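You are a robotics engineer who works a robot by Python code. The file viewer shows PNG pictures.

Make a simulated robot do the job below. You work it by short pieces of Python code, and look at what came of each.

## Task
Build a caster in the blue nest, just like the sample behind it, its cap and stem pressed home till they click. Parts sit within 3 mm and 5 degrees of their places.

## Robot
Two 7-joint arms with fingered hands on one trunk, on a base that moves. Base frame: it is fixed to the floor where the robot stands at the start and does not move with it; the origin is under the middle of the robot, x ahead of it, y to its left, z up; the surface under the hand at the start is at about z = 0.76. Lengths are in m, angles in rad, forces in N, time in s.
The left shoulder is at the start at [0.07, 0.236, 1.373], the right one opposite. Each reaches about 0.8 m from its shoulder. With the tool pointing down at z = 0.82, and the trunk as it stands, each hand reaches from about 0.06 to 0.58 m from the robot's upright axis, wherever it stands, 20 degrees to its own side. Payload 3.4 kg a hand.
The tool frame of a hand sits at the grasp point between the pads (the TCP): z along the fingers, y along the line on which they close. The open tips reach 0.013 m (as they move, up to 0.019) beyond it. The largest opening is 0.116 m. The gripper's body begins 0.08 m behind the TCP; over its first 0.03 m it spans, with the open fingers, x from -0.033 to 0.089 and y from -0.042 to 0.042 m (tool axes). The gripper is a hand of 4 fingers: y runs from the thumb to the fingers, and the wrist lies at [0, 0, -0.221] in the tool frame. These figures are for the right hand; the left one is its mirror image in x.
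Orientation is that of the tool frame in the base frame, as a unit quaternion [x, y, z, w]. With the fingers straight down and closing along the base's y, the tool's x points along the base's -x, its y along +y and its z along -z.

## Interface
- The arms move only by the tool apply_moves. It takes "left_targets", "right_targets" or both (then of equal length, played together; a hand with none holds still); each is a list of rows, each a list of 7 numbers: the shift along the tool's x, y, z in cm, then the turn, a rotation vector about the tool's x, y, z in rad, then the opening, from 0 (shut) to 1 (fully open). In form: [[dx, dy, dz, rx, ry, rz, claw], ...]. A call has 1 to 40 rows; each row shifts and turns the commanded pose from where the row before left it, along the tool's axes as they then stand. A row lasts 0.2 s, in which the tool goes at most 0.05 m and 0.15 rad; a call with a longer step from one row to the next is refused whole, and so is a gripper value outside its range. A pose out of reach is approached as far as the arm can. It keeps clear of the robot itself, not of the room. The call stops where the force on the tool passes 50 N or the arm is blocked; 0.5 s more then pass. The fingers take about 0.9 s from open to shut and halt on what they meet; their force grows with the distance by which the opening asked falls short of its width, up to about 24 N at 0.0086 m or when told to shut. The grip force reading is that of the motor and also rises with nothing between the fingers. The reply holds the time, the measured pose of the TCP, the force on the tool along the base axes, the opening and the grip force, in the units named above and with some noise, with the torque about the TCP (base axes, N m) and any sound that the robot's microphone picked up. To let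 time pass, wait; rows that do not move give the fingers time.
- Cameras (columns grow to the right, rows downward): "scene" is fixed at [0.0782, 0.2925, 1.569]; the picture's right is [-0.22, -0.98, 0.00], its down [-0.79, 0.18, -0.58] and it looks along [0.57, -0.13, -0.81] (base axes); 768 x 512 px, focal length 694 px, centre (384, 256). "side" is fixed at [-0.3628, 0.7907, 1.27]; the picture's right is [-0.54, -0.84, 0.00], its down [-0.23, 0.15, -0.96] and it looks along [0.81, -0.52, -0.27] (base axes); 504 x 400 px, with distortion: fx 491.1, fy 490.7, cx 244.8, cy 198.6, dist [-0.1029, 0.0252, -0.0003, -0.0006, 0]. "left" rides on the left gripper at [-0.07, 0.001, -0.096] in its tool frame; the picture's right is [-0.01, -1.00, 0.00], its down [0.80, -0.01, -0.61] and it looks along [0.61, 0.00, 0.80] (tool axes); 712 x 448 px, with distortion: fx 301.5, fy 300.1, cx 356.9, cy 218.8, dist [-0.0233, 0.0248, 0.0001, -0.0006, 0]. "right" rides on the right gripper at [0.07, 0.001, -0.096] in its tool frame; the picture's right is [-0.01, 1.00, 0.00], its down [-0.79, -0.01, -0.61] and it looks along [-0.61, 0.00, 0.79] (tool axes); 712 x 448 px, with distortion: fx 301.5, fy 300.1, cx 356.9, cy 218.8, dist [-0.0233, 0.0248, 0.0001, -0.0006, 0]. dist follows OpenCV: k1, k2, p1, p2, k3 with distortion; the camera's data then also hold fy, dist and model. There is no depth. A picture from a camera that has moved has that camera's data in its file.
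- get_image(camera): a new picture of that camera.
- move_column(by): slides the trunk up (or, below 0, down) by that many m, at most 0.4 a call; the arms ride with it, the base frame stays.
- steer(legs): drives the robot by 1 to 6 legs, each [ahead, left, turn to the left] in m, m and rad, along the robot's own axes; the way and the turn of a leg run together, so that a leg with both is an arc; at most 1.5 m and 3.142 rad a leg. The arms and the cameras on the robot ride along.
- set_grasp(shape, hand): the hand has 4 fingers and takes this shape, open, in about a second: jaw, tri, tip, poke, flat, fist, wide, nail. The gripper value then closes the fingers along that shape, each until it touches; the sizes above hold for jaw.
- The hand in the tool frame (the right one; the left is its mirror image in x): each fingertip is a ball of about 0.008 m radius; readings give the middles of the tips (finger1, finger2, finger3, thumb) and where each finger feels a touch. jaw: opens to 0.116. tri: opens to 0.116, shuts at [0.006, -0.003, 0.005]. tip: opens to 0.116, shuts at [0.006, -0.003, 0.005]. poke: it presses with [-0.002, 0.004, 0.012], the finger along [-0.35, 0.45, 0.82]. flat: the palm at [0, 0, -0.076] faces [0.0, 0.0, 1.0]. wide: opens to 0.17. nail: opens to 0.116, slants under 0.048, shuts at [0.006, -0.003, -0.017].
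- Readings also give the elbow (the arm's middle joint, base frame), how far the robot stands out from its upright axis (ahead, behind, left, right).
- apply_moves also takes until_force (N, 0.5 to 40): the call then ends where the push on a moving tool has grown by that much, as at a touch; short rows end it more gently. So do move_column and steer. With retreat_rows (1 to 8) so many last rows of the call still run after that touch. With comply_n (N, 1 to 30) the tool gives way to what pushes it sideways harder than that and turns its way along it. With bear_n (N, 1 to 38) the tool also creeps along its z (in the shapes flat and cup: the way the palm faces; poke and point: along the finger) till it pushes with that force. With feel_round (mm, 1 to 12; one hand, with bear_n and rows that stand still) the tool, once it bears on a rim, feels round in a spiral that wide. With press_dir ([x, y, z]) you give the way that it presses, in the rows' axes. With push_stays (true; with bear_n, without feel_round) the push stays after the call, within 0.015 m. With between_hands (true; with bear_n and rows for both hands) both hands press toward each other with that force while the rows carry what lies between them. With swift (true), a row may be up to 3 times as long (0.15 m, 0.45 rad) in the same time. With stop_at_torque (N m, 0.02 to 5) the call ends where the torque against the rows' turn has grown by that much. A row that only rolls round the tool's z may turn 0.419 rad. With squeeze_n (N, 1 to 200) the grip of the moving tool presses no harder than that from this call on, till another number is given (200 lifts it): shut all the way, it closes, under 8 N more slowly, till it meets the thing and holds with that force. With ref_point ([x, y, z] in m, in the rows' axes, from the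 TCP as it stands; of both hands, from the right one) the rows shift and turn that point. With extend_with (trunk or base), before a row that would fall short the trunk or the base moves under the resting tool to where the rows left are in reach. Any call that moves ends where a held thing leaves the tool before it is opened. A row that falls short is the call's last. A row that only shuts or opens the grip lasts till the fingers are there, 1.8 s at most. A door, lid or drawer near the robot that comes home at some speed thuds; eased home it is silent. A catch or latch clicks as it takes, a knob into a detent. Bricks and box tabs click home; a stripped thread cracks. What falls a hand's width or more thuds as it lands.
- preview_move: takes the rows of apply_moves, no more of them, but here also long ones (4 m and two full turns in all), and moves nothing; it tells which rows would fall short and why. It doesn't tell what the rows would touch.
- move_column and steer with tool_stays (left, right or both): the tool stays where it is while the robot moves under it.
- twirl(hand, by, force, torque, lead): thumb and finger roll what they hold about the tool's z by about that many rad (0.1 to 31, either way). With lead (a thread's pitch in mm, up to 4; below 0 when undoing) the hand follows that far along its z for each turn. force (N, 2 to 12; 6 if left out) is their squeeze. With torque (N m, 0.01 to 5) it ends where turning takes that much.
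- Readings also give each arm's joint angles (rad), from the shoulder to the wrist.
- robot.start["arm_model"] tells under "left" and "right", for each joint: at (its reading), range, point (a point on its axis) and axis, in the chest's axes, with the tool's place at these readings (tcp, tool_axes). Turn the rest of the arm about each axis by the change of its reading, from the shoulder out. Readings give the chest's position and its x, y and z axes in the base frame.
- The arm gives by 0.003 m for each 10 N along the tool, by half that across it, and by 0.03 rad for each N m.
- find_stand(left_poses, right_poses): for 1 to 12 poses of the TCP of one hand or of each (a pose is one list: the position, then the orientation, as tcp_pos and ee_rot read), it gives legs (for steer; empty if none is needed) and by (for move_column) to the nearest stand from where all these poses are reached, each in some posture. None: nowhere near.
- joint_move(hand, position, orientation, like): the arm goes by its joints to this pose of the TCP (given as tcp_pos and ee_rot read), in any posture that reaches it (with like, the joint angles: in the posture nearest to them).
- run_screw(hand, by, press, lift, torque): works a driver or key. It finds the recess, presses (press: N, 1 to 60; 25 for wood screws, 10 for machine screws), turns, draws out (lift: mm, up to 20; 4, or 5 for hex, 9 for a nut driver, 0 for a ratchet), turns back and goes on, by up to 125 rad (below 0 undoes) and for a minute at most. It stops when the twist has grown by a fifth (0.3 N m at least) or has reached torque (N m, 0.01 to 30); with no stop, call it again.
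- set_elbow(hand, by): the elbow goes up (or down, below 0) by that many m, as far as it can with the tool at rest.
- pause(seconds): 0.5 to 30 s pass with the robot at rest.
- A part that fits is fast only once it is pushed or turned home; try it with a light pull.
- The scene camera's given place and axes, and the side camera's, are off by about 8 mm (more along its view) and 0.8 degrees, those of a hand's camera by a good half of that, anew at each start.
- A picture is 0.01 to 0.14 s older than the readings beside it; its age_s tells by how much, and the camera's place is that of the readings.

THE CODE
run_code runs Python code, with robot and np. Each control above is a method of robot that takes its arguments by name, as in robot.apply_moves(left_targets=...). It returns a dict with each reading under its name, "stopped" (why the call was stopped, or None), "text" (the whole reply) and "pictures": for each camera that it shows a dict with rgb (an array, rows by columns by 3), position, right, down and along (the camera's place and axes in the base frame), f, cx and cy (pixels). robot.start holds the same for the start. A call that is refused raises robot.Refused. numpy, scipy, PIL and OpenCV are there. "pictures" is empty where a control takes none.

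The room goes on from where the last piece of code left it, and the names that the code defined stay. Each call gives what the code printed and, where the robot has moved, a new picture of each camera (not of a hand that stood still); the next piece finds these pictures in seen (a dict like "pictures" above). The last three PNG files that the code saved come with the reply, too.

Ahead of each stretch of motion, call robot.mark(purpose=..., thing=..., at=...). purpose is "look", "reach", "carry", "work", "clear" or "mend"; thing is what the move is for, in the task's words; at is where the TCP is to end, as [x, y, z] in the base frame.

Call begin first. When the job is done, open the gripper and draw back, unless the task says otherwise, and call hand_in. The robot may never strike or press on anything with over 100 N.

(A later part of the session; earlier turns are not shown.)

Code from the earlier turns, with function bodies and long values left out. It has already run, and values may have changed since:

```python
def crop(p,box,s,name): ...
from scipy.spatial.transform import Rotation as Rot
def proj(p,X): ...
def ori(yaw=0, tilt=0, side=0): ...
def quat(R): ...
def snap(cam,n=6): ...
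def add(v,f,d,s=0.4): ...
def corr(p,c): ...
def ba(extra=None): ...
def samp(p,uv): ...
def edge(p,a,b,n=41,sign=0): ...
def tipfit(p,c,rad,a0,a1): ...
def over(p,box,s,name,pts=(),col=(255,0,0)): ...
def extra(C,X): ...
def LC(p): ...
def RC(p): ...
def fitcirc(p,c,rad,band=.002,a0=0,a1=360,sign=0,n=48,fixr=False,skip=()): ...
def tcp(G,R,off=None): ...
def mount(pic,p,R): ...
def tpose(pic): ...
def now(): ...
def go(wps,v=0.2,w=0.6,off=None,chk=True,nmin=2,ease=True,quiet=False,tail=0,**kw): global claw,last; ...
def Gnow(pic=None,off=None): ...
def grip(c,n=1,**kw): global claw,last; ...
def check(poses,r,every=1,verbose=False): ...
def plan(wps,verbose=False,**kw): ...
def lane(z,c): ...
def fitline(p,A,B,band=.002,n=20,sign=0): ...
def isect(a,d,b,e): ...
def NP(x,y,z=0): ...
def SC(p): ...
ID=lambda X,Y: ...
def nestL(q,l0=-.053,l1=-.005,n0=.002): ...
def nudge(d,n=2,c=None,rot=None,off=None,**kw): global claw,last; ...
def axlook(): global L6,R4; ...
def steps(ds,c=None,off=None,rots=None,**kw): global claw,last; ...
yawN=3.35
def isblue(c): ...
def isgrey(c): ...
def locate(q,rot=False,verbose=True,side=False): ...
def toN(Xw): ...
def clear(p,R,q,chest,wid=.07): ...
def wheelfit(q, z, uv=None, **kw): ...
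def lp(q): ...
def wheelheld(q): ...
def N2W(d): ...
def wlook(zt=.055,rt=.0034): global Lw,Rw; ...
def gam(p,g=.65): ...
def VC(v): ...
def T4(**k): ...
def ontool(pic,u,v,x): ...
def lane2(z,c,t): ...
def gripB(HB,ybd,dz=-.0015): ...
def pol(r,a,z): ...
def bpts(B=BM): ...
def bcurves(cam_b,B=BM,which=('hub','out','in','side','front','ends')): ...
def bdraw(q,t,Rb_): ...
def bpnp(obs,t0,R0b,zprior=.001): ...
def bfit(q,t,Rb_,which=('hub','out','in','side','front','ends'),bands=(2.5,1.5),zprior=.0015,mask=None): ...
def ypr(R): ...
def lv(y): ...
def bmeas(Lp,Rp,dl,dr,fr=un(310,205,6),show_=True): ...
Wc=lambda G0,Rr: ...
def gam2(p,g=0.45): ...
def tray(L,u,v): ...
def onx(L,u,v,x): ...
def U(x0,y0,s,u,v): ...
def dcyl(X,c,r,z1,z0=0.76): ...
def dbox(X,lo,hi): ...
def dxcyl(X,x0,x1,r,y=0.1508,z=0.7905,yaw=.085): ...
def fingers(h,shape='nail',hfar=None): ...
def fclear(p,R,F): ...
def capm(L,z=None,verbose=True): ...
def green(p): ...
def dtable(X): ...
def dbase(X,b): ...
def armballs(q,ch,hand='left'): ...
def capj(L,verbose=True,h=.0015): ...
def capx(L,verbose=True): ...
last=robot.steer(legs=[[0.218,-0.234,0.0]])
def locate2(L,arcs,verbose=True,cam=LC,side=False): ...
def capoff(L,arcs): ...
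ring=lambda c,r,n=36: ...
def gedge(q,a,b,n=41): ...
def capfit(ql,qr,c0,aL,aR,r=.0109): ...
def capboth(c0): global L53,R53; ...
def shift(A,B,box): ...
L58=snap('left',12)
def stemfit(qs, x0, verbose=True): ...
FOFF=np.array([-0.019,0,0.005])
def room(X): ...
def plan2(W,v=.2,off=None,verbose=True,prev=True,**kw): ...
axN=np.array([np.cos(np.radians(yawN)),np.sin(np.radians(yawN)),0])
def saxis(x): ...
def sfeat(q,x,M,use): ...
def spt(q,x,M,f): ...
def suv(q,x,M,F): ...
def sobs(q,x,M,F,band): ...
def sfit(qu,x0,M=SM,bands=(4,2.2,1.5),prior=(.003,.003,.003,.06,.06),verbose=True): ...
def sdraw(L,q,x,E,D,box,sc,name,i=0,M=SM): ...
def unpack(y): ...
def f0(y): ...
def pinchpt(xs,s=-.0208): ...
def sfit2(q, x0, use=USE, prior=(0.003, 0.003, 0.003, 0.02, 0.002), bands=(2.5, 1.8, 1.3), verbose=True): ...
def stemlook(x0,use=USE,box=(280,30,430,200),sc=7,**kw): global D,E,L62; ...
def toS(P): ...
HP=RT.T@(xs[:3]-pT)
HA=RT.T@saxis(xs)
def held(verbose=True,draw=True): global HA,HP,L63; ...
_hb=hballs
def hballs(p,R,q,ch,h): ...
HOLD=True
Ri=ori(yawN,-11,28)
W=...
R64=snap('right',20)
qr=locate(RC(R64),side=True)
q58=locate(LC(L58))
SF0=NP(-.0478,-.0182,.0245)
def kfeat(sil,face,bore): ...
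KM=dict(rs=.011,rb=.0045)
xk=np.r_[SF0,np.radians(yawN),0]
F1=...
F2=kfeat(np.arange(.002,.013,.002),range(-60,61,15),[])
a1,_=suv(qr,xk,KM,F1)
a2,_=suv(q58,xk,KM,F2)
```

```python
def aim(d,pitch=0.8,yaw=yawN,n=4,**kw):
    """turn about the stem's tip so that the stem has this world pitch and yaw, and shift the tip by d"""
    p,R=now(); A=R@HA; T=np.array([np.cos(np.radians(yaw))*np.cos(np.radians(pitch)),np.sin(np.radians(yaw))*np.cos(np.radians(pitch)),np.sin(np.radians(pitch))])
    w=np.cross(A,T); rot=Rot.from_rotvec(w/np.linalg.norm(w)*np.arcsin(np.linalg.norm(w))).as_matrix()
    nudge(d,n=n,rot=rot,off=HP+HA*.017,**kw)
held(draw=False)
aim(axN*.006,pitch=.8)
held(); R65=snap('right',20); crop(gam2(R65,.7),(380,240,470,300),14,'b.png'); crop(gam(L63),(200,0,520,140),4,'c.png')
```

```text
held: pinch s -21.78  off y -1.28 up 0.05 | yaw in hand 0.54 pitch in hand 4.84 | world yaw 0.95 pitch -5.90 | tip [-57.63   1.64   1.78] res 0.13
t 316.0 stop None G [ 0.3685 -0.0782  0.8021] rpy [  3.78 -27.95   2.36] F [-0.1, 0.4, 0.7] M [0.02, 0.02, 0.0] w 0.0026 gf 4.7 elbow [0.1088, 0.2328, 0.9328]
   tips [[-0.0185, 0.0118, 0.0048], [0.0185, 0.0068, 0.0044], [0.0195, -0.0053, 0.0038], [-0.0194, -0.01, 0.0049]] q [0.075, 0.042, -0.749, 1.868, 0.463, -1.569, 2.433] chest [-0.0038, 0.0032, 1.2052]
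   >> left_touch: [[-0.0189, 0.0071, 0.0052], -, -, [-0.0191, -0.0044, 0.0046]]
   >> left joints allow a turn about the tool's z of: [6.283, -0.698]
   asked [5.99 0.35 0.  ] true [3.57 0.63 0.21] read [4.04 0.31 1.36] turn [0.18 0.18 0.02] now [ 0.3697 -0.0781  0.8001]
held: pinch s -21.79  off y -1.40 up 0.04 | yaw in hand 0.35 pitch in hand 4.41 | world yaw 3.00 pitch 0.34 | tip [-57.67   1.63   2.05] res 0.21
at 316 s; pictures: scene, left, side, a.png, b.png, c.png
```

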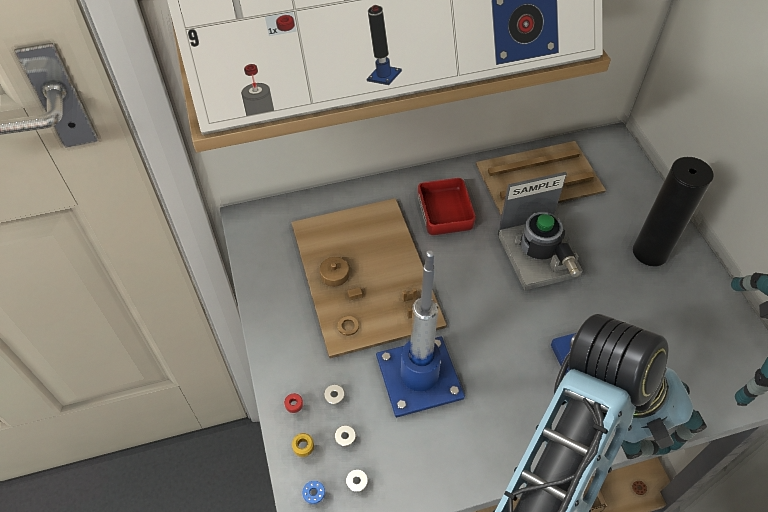

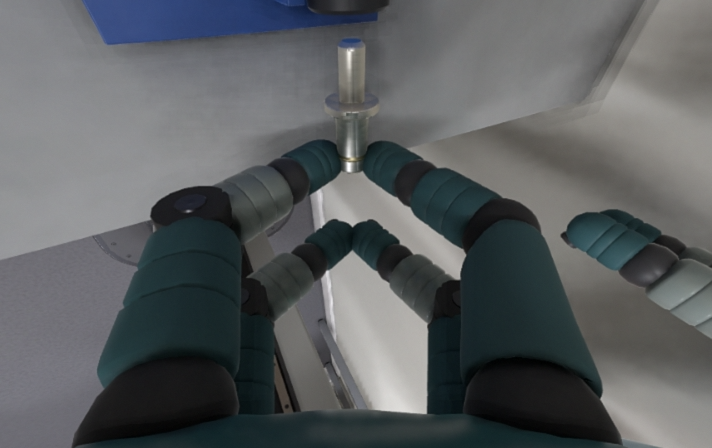

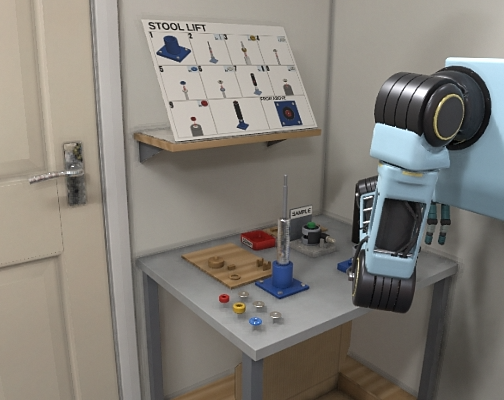

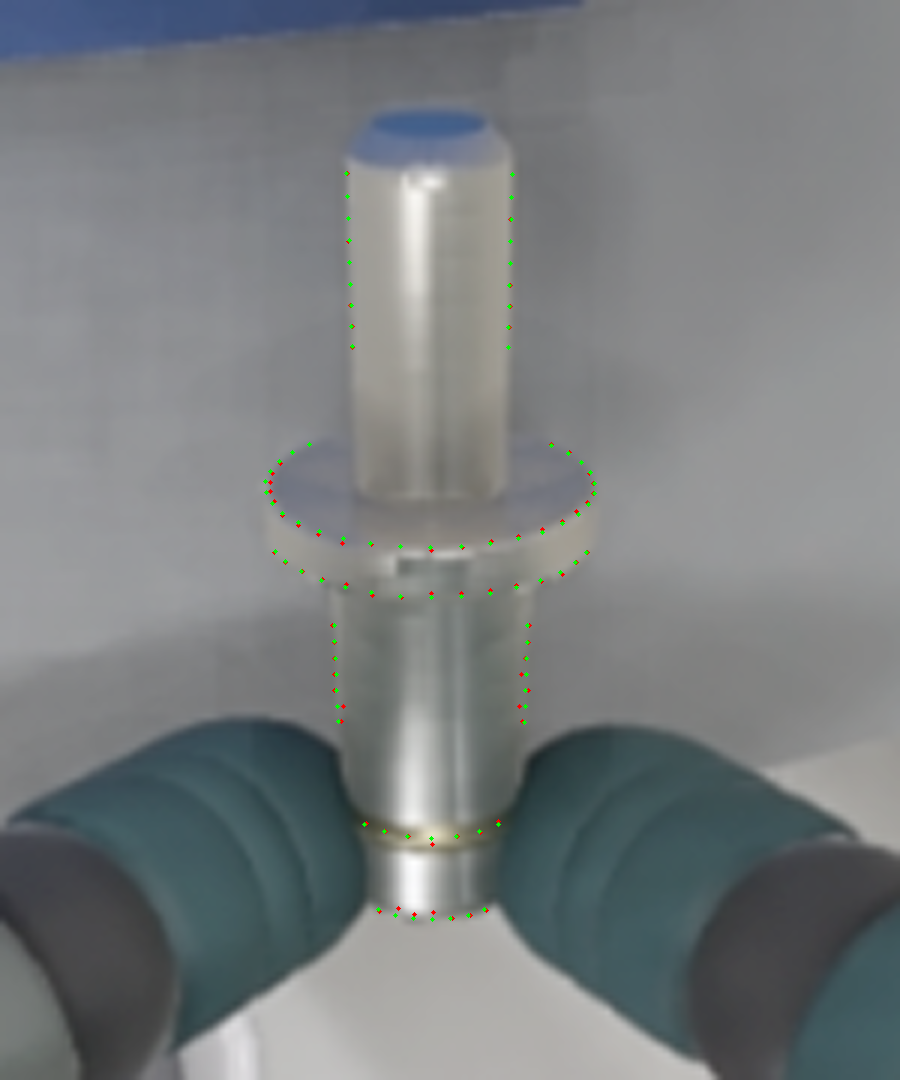

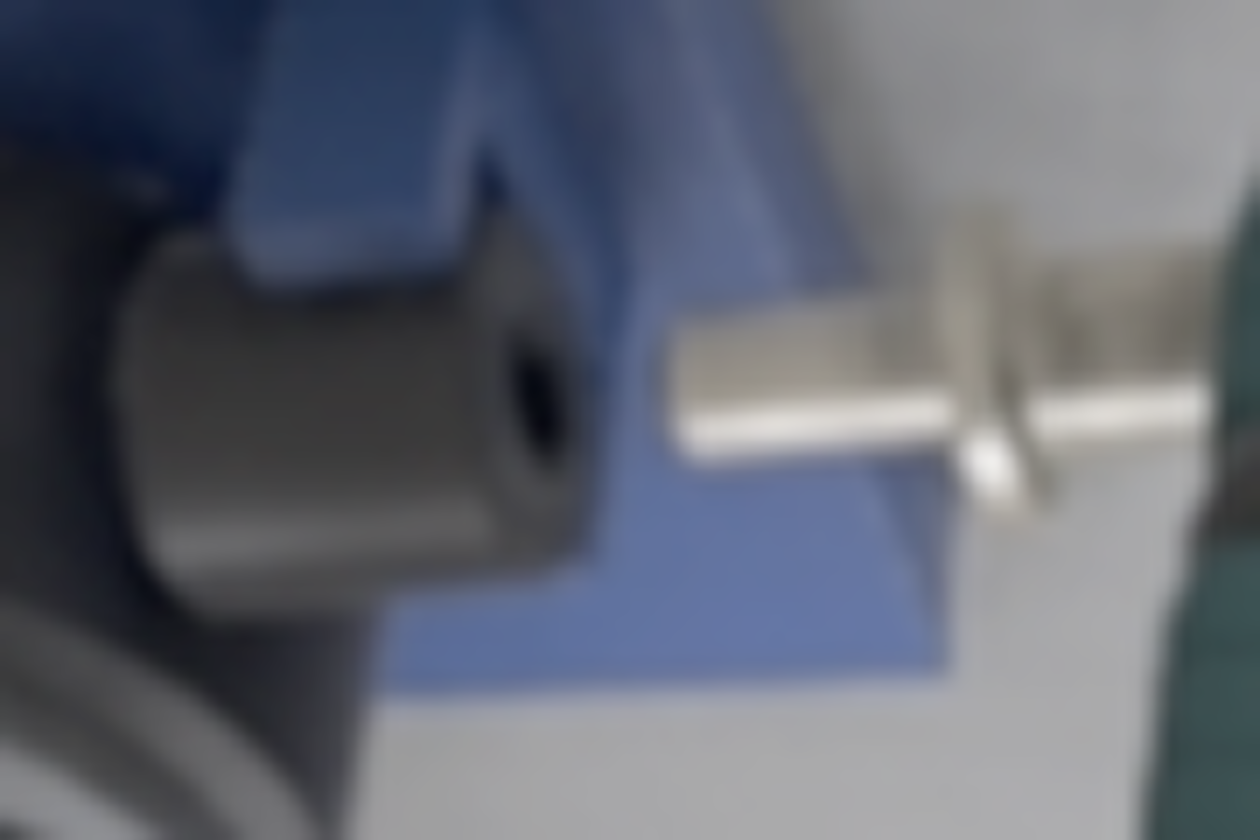

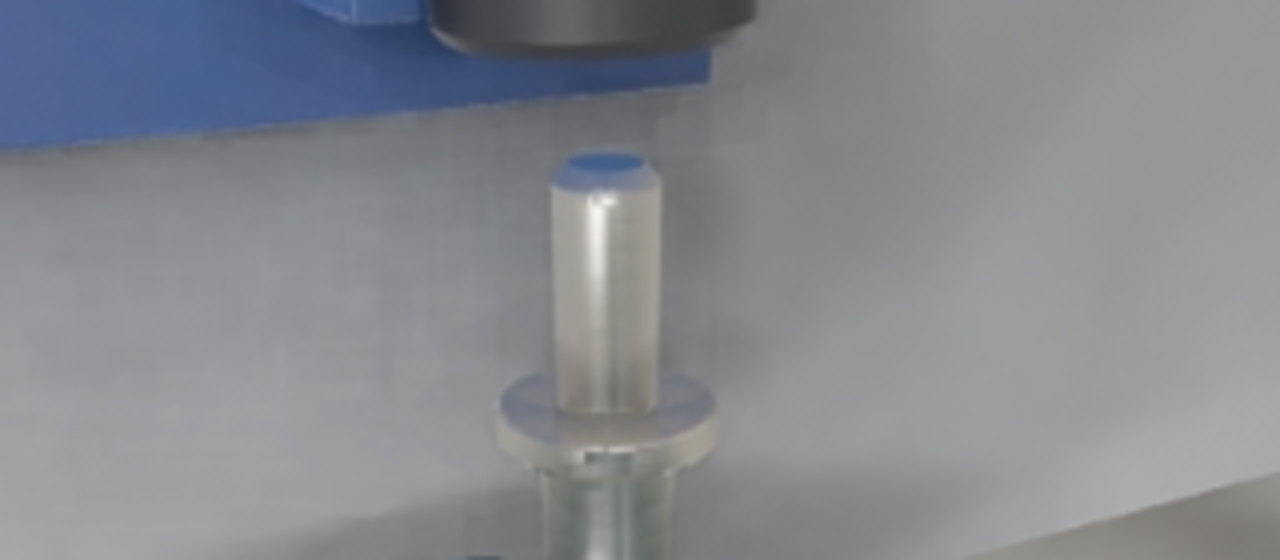

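```python
held()
R66=snap('right',12)
from PIL import Image
def cr(p,box,s,name,g=1.0):
    im=p['rgb'].astype(np.float32)/255
    im=(im**g*255).astype(np.uint8)
    Image.fromarray(im).crop(box).resize(((box[2]-box[0])*s,(box[3]-box[1])*s),Image.BICUBIC).save(name)
cr(R66,(360,200,500,320),8,'b.png',0.7)
cr(L63,(200,0,520,260),4,'c.png',0.7)
print(L63['position'],L63['right'],L63['down'],L63['along'])
print(R66['position'],R66['right'],R66['down'],R66['along'])
```

```text
held: pinch s -21.76  off y -1.39 up 0.11 | yaw in hand 0.36 pitch in hand 4.45 | world yaw 3.03 pitch 0.37 | tip [-57.64   1.64   2.1 ] res 0.20
[ 0.3847 -0.0324  0.8854] [ 0.0448 -0.8826  0.4681] [-0.7643  0.2715  0.5849] [-0.6433 -0.3839 -0.6623]
[ 0.3119 -0.2639  0.96  ] [-0.8996  0.3565 -0.2523] [0.1077 0.7408 0.663 ] [ 0.4233  0.5693 -0.7049]
at 316 s; pictures: a.png, b.png, c.png
```

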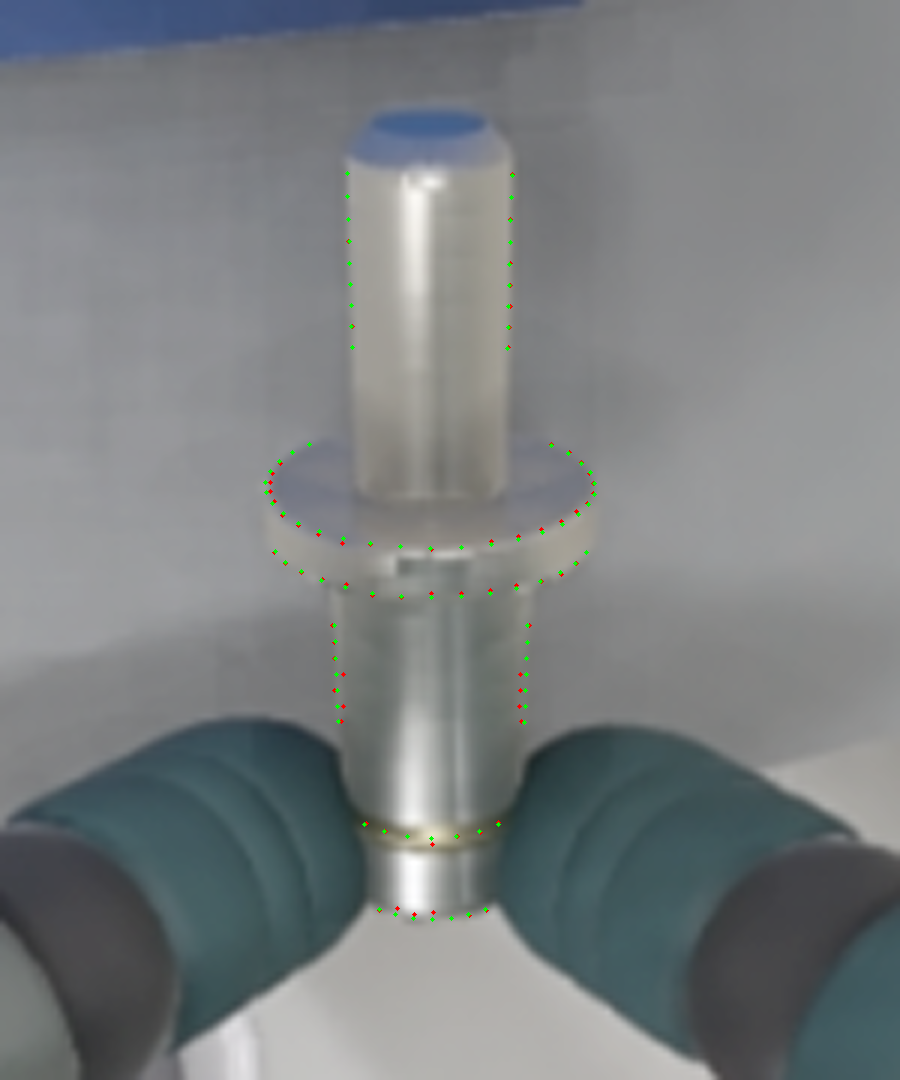

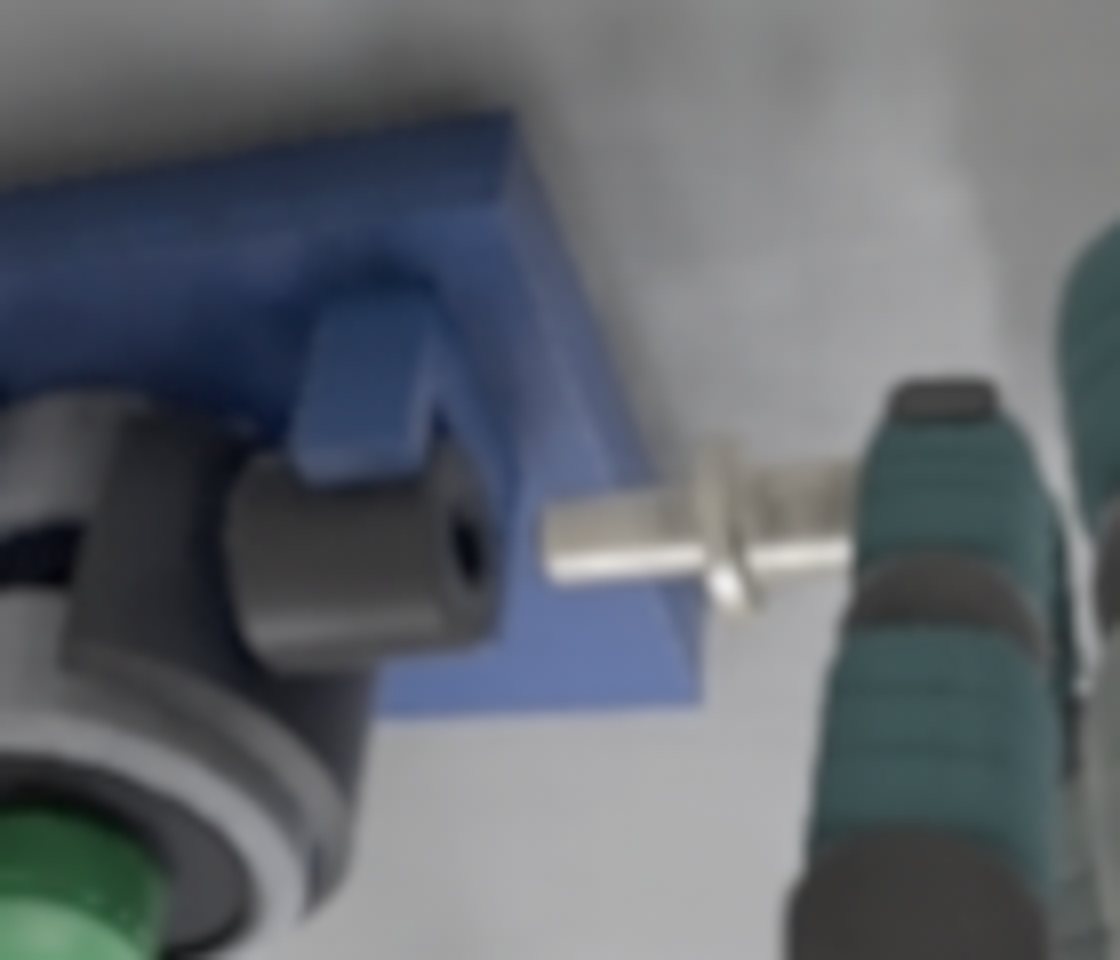

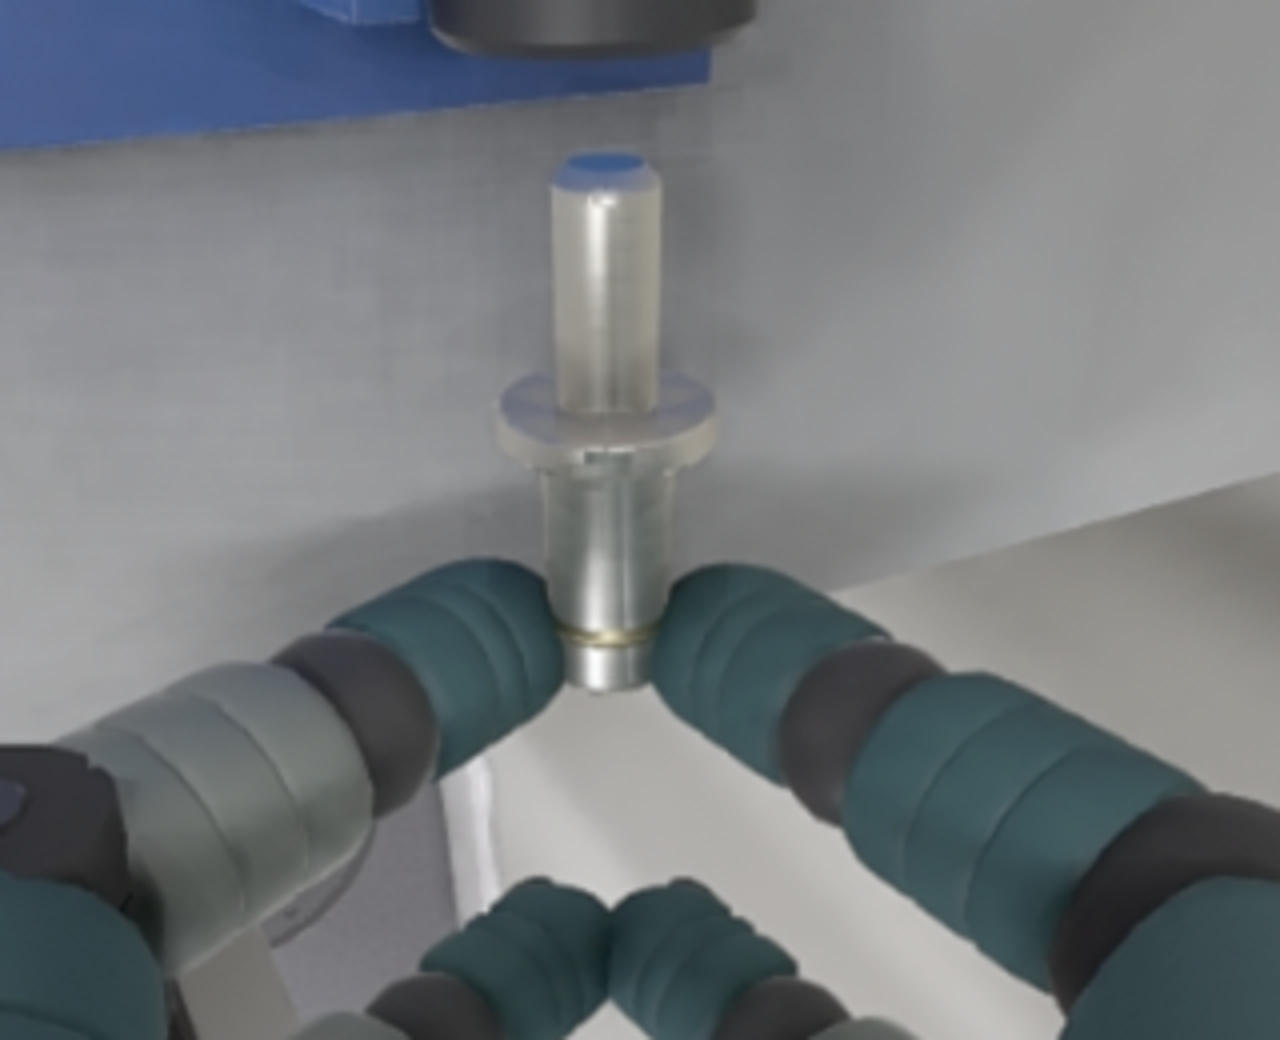

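```python
R66=snap('right',24)
cr(R66,(380,240,470,300),14,'b.png',0.55)
q=RC(R66)
print({k:q[k] for k in q if k!='rgb'})
S=NP(-48.6,-18.2,24.5) if True else None
print(S)
for d in [(0,0,0),(0.010,0,0),(0,0.001,0),(0,0,0.001)]:
    print(d,proj(q,S+np.array(d)))
print(proj(q,S-axN*0.01))
ql=LC(L63)
for d in [(0,0,0),(0,0.001,0),(0,0,0.001)]:
    print(d,proj(ql,S+np.array(d)))
```

```text
{'position': array([ 0.314 , -0.2612,  0.957 ]), 'right': array([-0.899 ,  0.3585, -0.2517]), 'down': array([0.1092, 0.7399, 0.6638]), 'along': array([ 0.4242,  0.5693, -0.7043]), 'f': 301.5, 'cx': 356.9, 'cy': 218.8, 'fy': 300.1, 'dist': array([-0.0233,  0.0248,  0.0001, -0.0006,  0.    ]), 'model': 'radial', 'age_s': 0.041, 'sd': array([0., 0., 0., 0.]), 'cam': 'right'}
[-47.0291 -21.0664  25.2777]
(0, 0, 0) [[179.4981 245.7191]]
(0.01, 0, 0) [[179.5377 245.7148]]
(0, 0.001, 0) [[179.4939 245.7149]]
(0, 0, 0.001) [[179.5022 245.7147]]
[[179.4611 245.7258]]
(0, 0, 0) [[ 933.2742 1157.5663]]
(0, 0.001, 0) [[ 933.2774 1157.6074]]
(0, 0, 0.001) [[ 933.3414 1157.672 ]]
at 316 s; pictures: b.png
```

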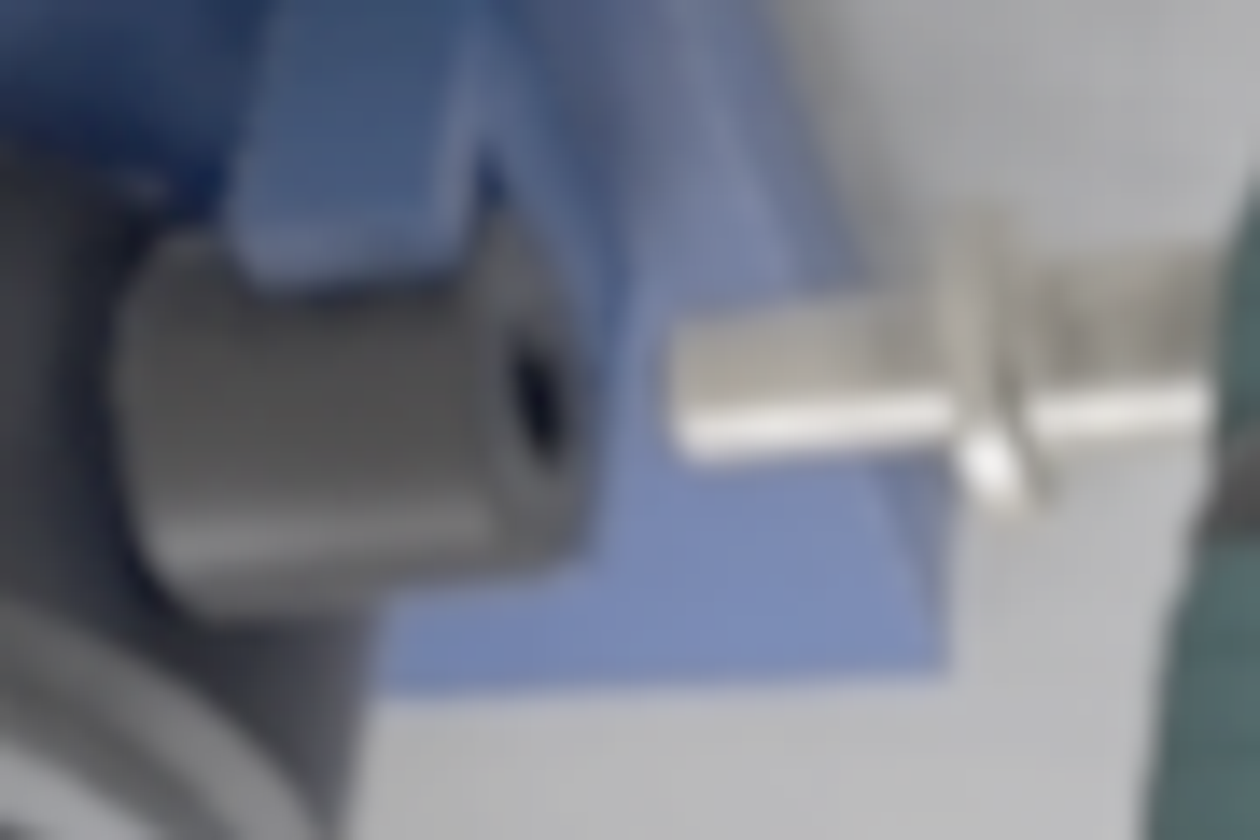

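```python
p,R=now(); G=p+R@FOFF
d=axN*0.0055+R[:,1]*0.0008
robot.mark(purpose="carry",thing="stem",at=(p+axN*0.024).round(4).tolist())
steps([d*0.4,d*0.6],off=FOFF)
held()
R67=snap('right',24)
cr(R67,(380,240,470,300),14,'b.png',0.55)
cr(L63,(280,0,430,130),8,'c.png',0.7)
```

```text
t 316.8 stop None G [ 0.3361 -0.0814  0.8006] rpy [  3.78 -27.95   2.36] F [0.2, 0.0, -1.0] M [0.02, 0.02, -0.01] w 0.0026 gf 5.2 elbow [0.1097, 0.2326, 0.9339]
   tips [[-0.0185, 0.0118, 0.0048], [0.0185, 0.0068, 0.0044], [0.0195, -0.0053, 0.0038], [-0.0194, -0.01, 0.0049]] q [0.086, 0.04, -0.738, 1.855, 0.471, -1.569, 2.424] chest [-0.0037, 0.0032, 1.2051]
   >> left_touch: [[-0.0194, 0.0077, 0.005], -, -, [-0.0185, -0.004, 0.0054]]
   >> left joints allow a turn about the tool's z of: [6.283, -0.698]
   asked [ 5.46  1.03 -0.37] true [ 6.45 -0.14 -1.07] turn [-0.   -0.08  0.15] now [ 0.3375 -0.0816  0.7992]
held: pinch s -21.77  off y -1.41 up 0.09 | yaw in hand 0.33 pitch in hand 4.45 | world yaw 3.15 pitch 0.46 | tip [-57.65   1.63   2.08] res 0.21
at 317 s; pictures: scene, left, side, a.png, b.png, c.png
```

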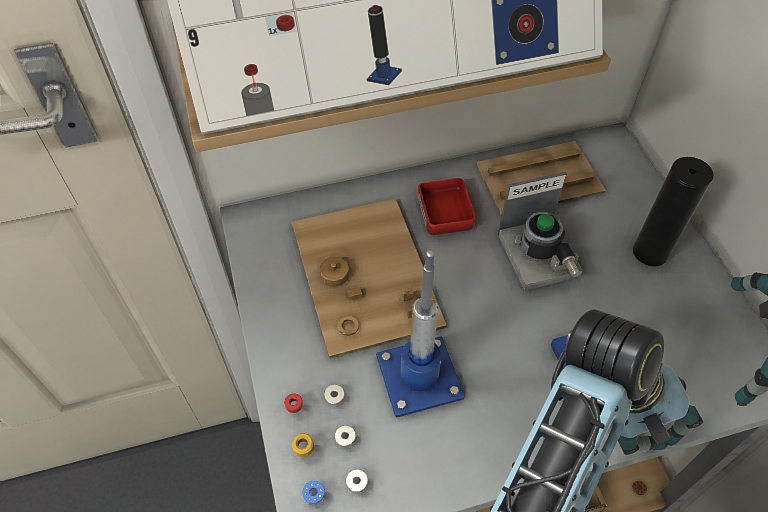

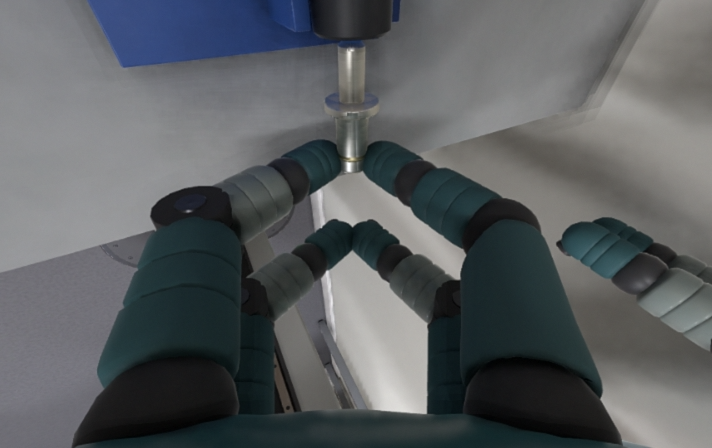

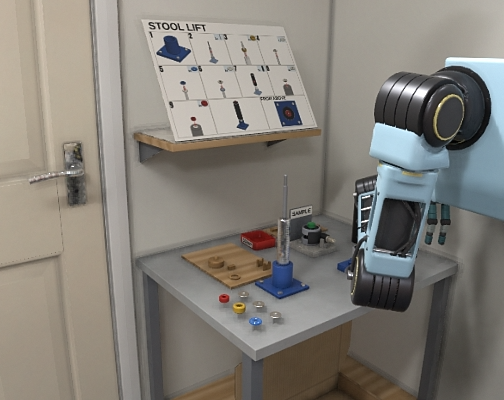

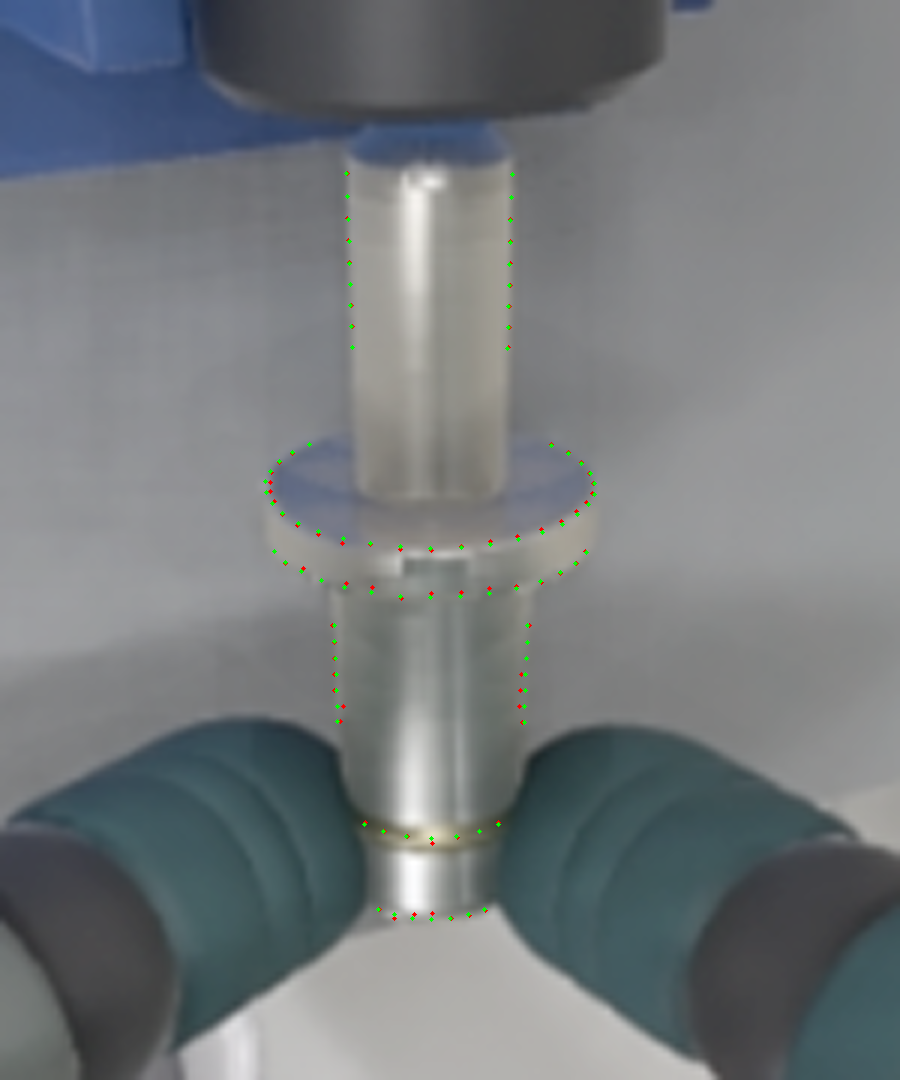

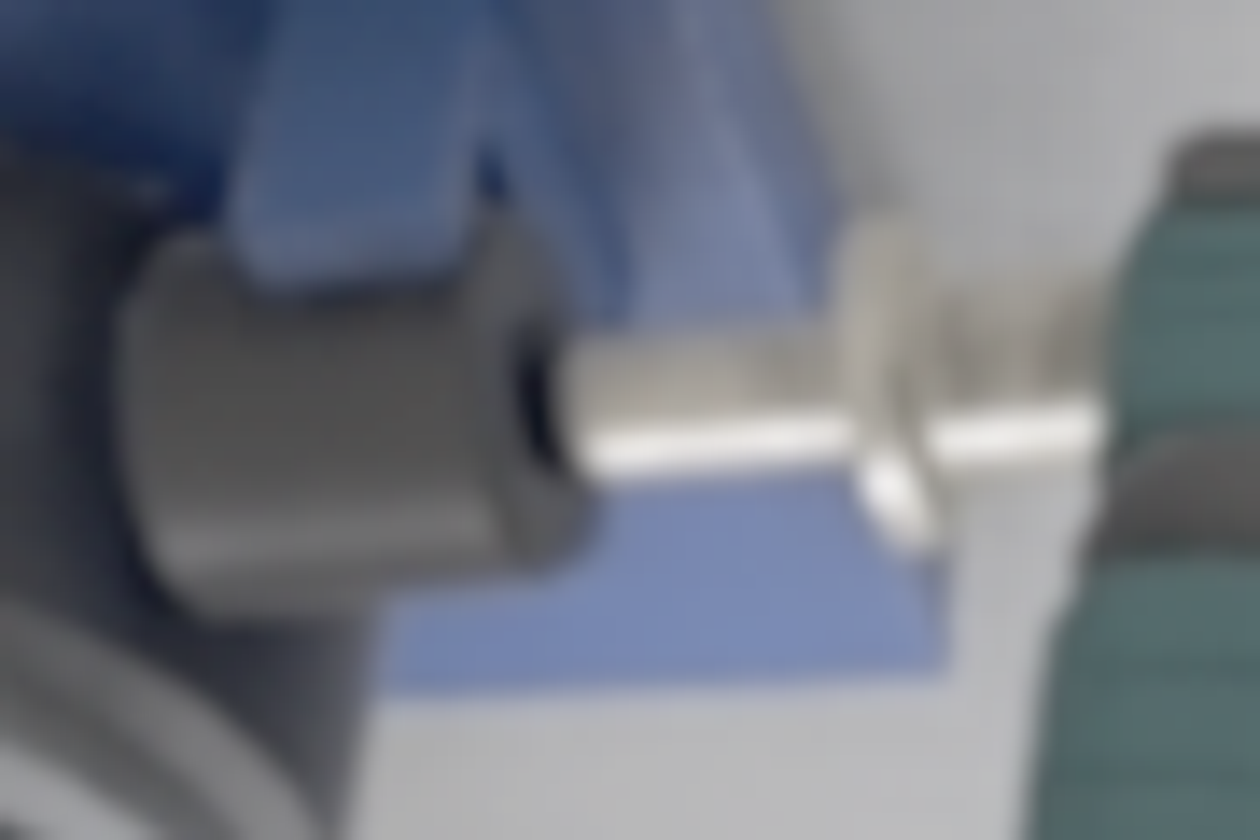

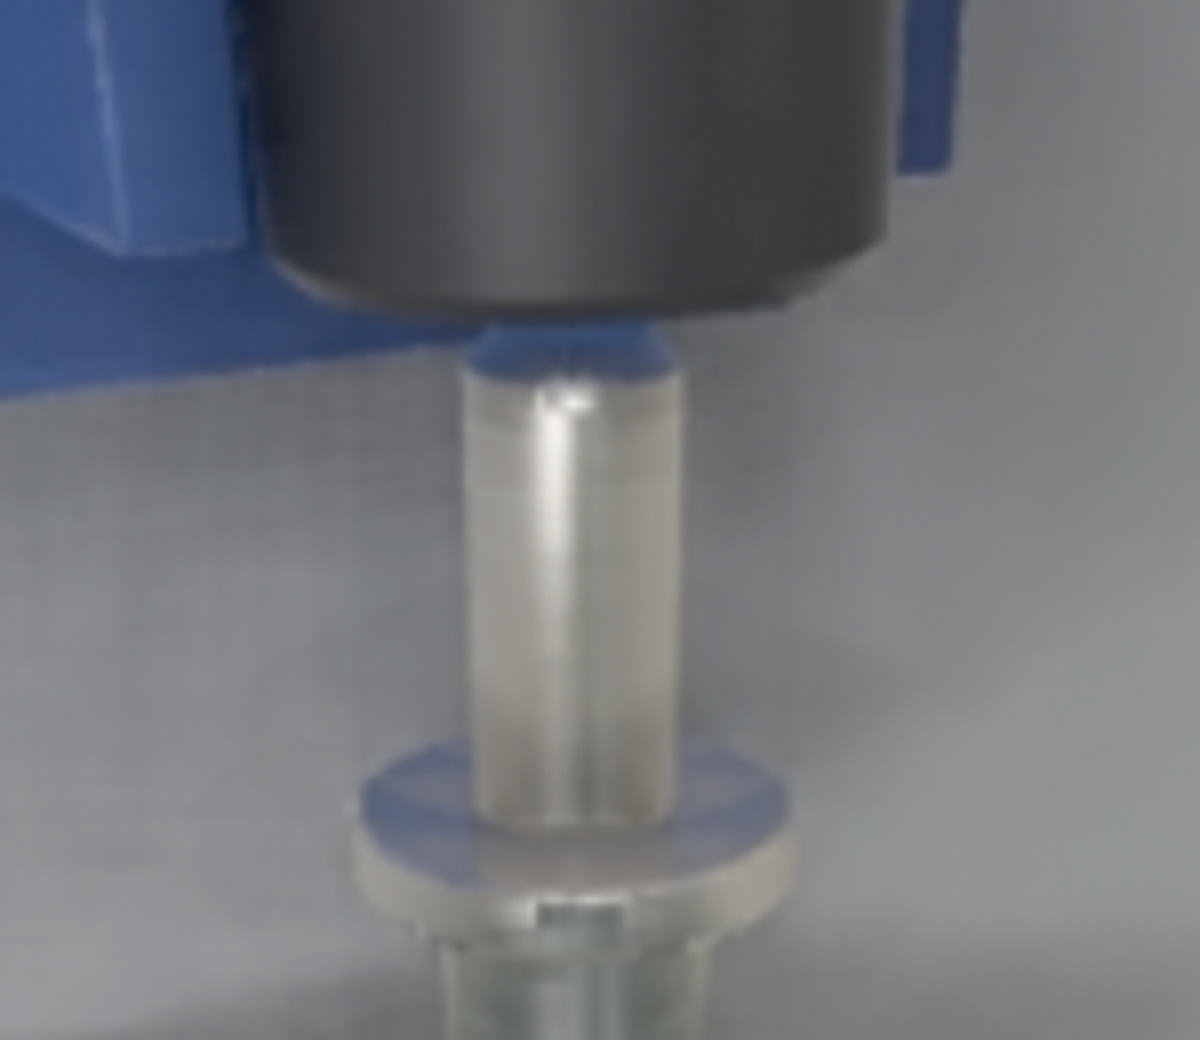

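```python
p,R=now()
robot.mark(purpose="work",thing="stem",at=(p+axN*0.010).round(4).tolist())
steps([R[:,2]*0.0006+axN*0.0003,axN*0.0007,axN*0.001,axN*0.001,axN*0.0015,axN*0.0015,axN*0.002,axN*0.002],off=FOFF,until_force=3)
R68=snap('right',24); L68=snap('left',12)
cr(R68,(380,240,470,300),14,'b.png',0.55)
cr(L68,(280,0,430,190),6,'c.png',0.7)
```

```text
t 318.9 stop None G [ 0.3467 -0.08    0.8006] rpy [  3.93 -27.94   2.51] F [-1.0, 0.4, -0.9] M [0.0, 0.02, 0.03] w 0.0026 gf 4.3 elbow [0.1172, 0.2298, 0.9365]
   tips [[-0.0185, 0.0118, 0.0048], [0.0185, 0.0068, 0.0044], [0.0195, -0.0053, 0.0038], [-0.0194, -0.01, 0.0049]] q [0.112, 0.026, -0.723, 1.82, 0.483, -1.569, 2.409] chest [-0.0036, 0.0031, 1.2052]
   >> left_touch: [[-0.0184, 0.0068, 0.005], -, -, [-0.0189, -0.0045, 0.0045]]
   >> left joints allow a turn about the tool's z of: [6.283, -0.698]
   asked [ 9.96  0.3  -0.53] true [11.33  0.98  1.09] turn [0.01 0.   0.05] now [ 0.3489 -0.0806  0.8003]
at 319 s; pictures: scene, left, side, b.png, c.png
```

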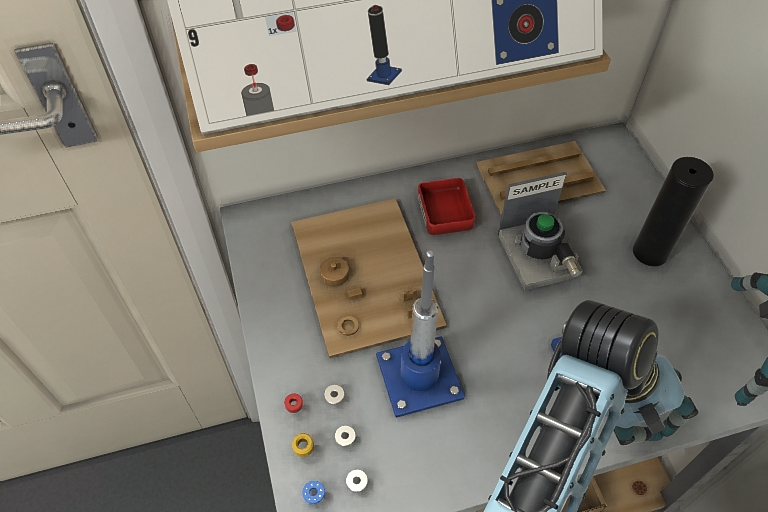

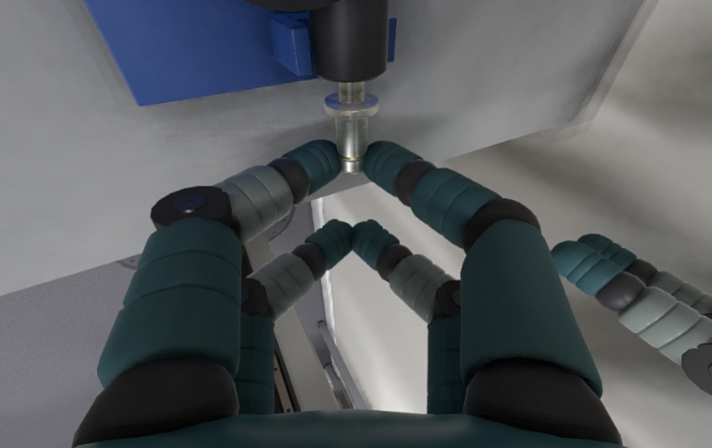

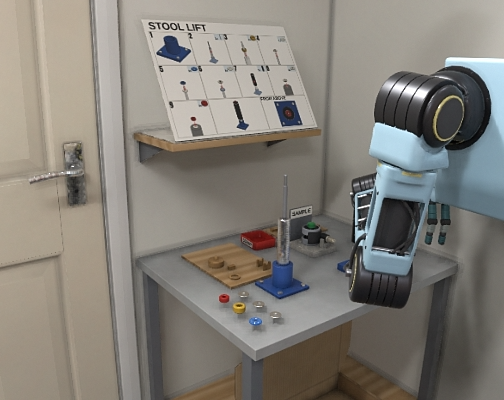

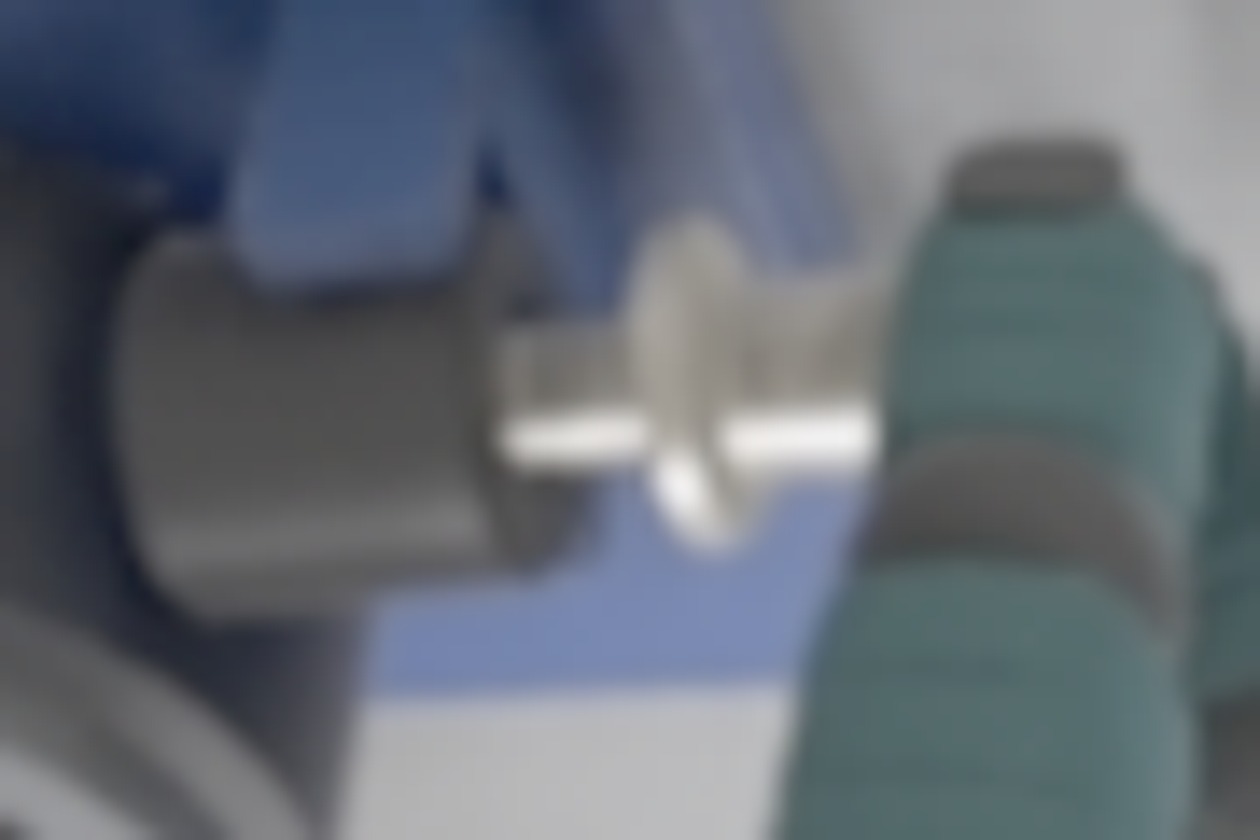

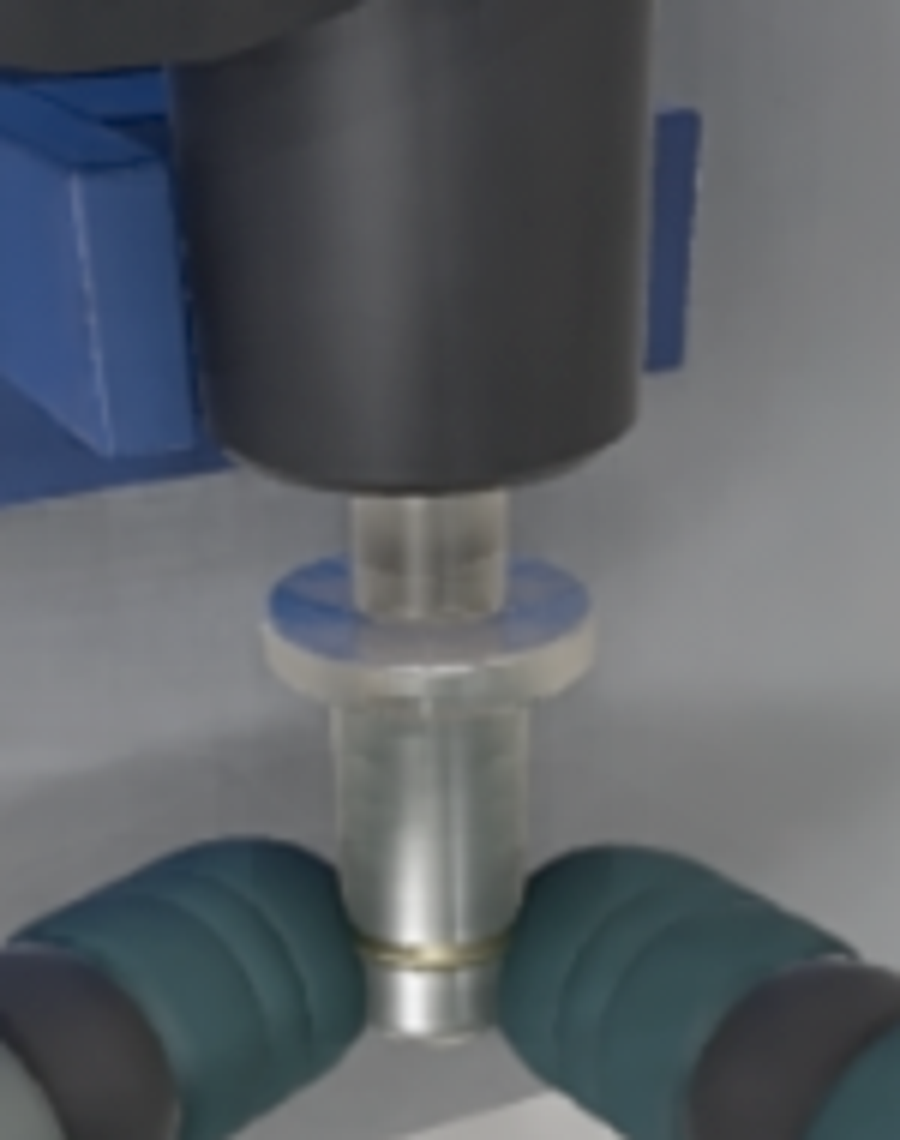

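```python
p,R=now()
robot.mark(purpose="work",thing="stem",at=(p+axN*0.009).round(4).tolist())
steps([axN*0.0015]*2+[axN*0.001]*9,off=FOFF,until_force=12,squeeze_n=18)
R69=snap('right',24); L69=snap('left',12)
cr(R69,(320,220,470,360),8,'b.png',0.55)
cr(L69,(280,0,430,190),6,'c.png',0.7)
```

```text
t 321.3 stop None G [ 0.3576 -0.0795  0.8004] rpy [  3.93 -27.94   2.51] F [-2.2, 0.0, -0.6] M [0.02, 0.02, -0.03] w 0.0024 gf 8.4 elbow [0.1242, 0.2253, 0.9355]
   tips [[-0.0187, 0.0107, 0.0035], [0.0185, 0.0068, 0.0044], [0.0195, -0.0053, 0.0038], [-0.0194, -0.01, 0.0049]] q [0.138, 0.014, -0.709, 1.787, 0.496, -1.569, 2.395] chest [-0.004, 0.0031, 1.2052]
   >> left_touch: [[-0.0197, 0.0053, 0.0047], -, -, [-0.0184, -0.0043, 0.0047]]
   >> left joints allow a turn about the tool's z of: [6.109, -0.698]
   asked [11.98  0.7   0.  ] true [ 8.48 -0.37 -0.32] turn [-0.12  0.08 -0.13] now [ 0.3574 -0.081   0.8   ]
at 321 s; pictures: scene, left, side, b.png, c.png
```

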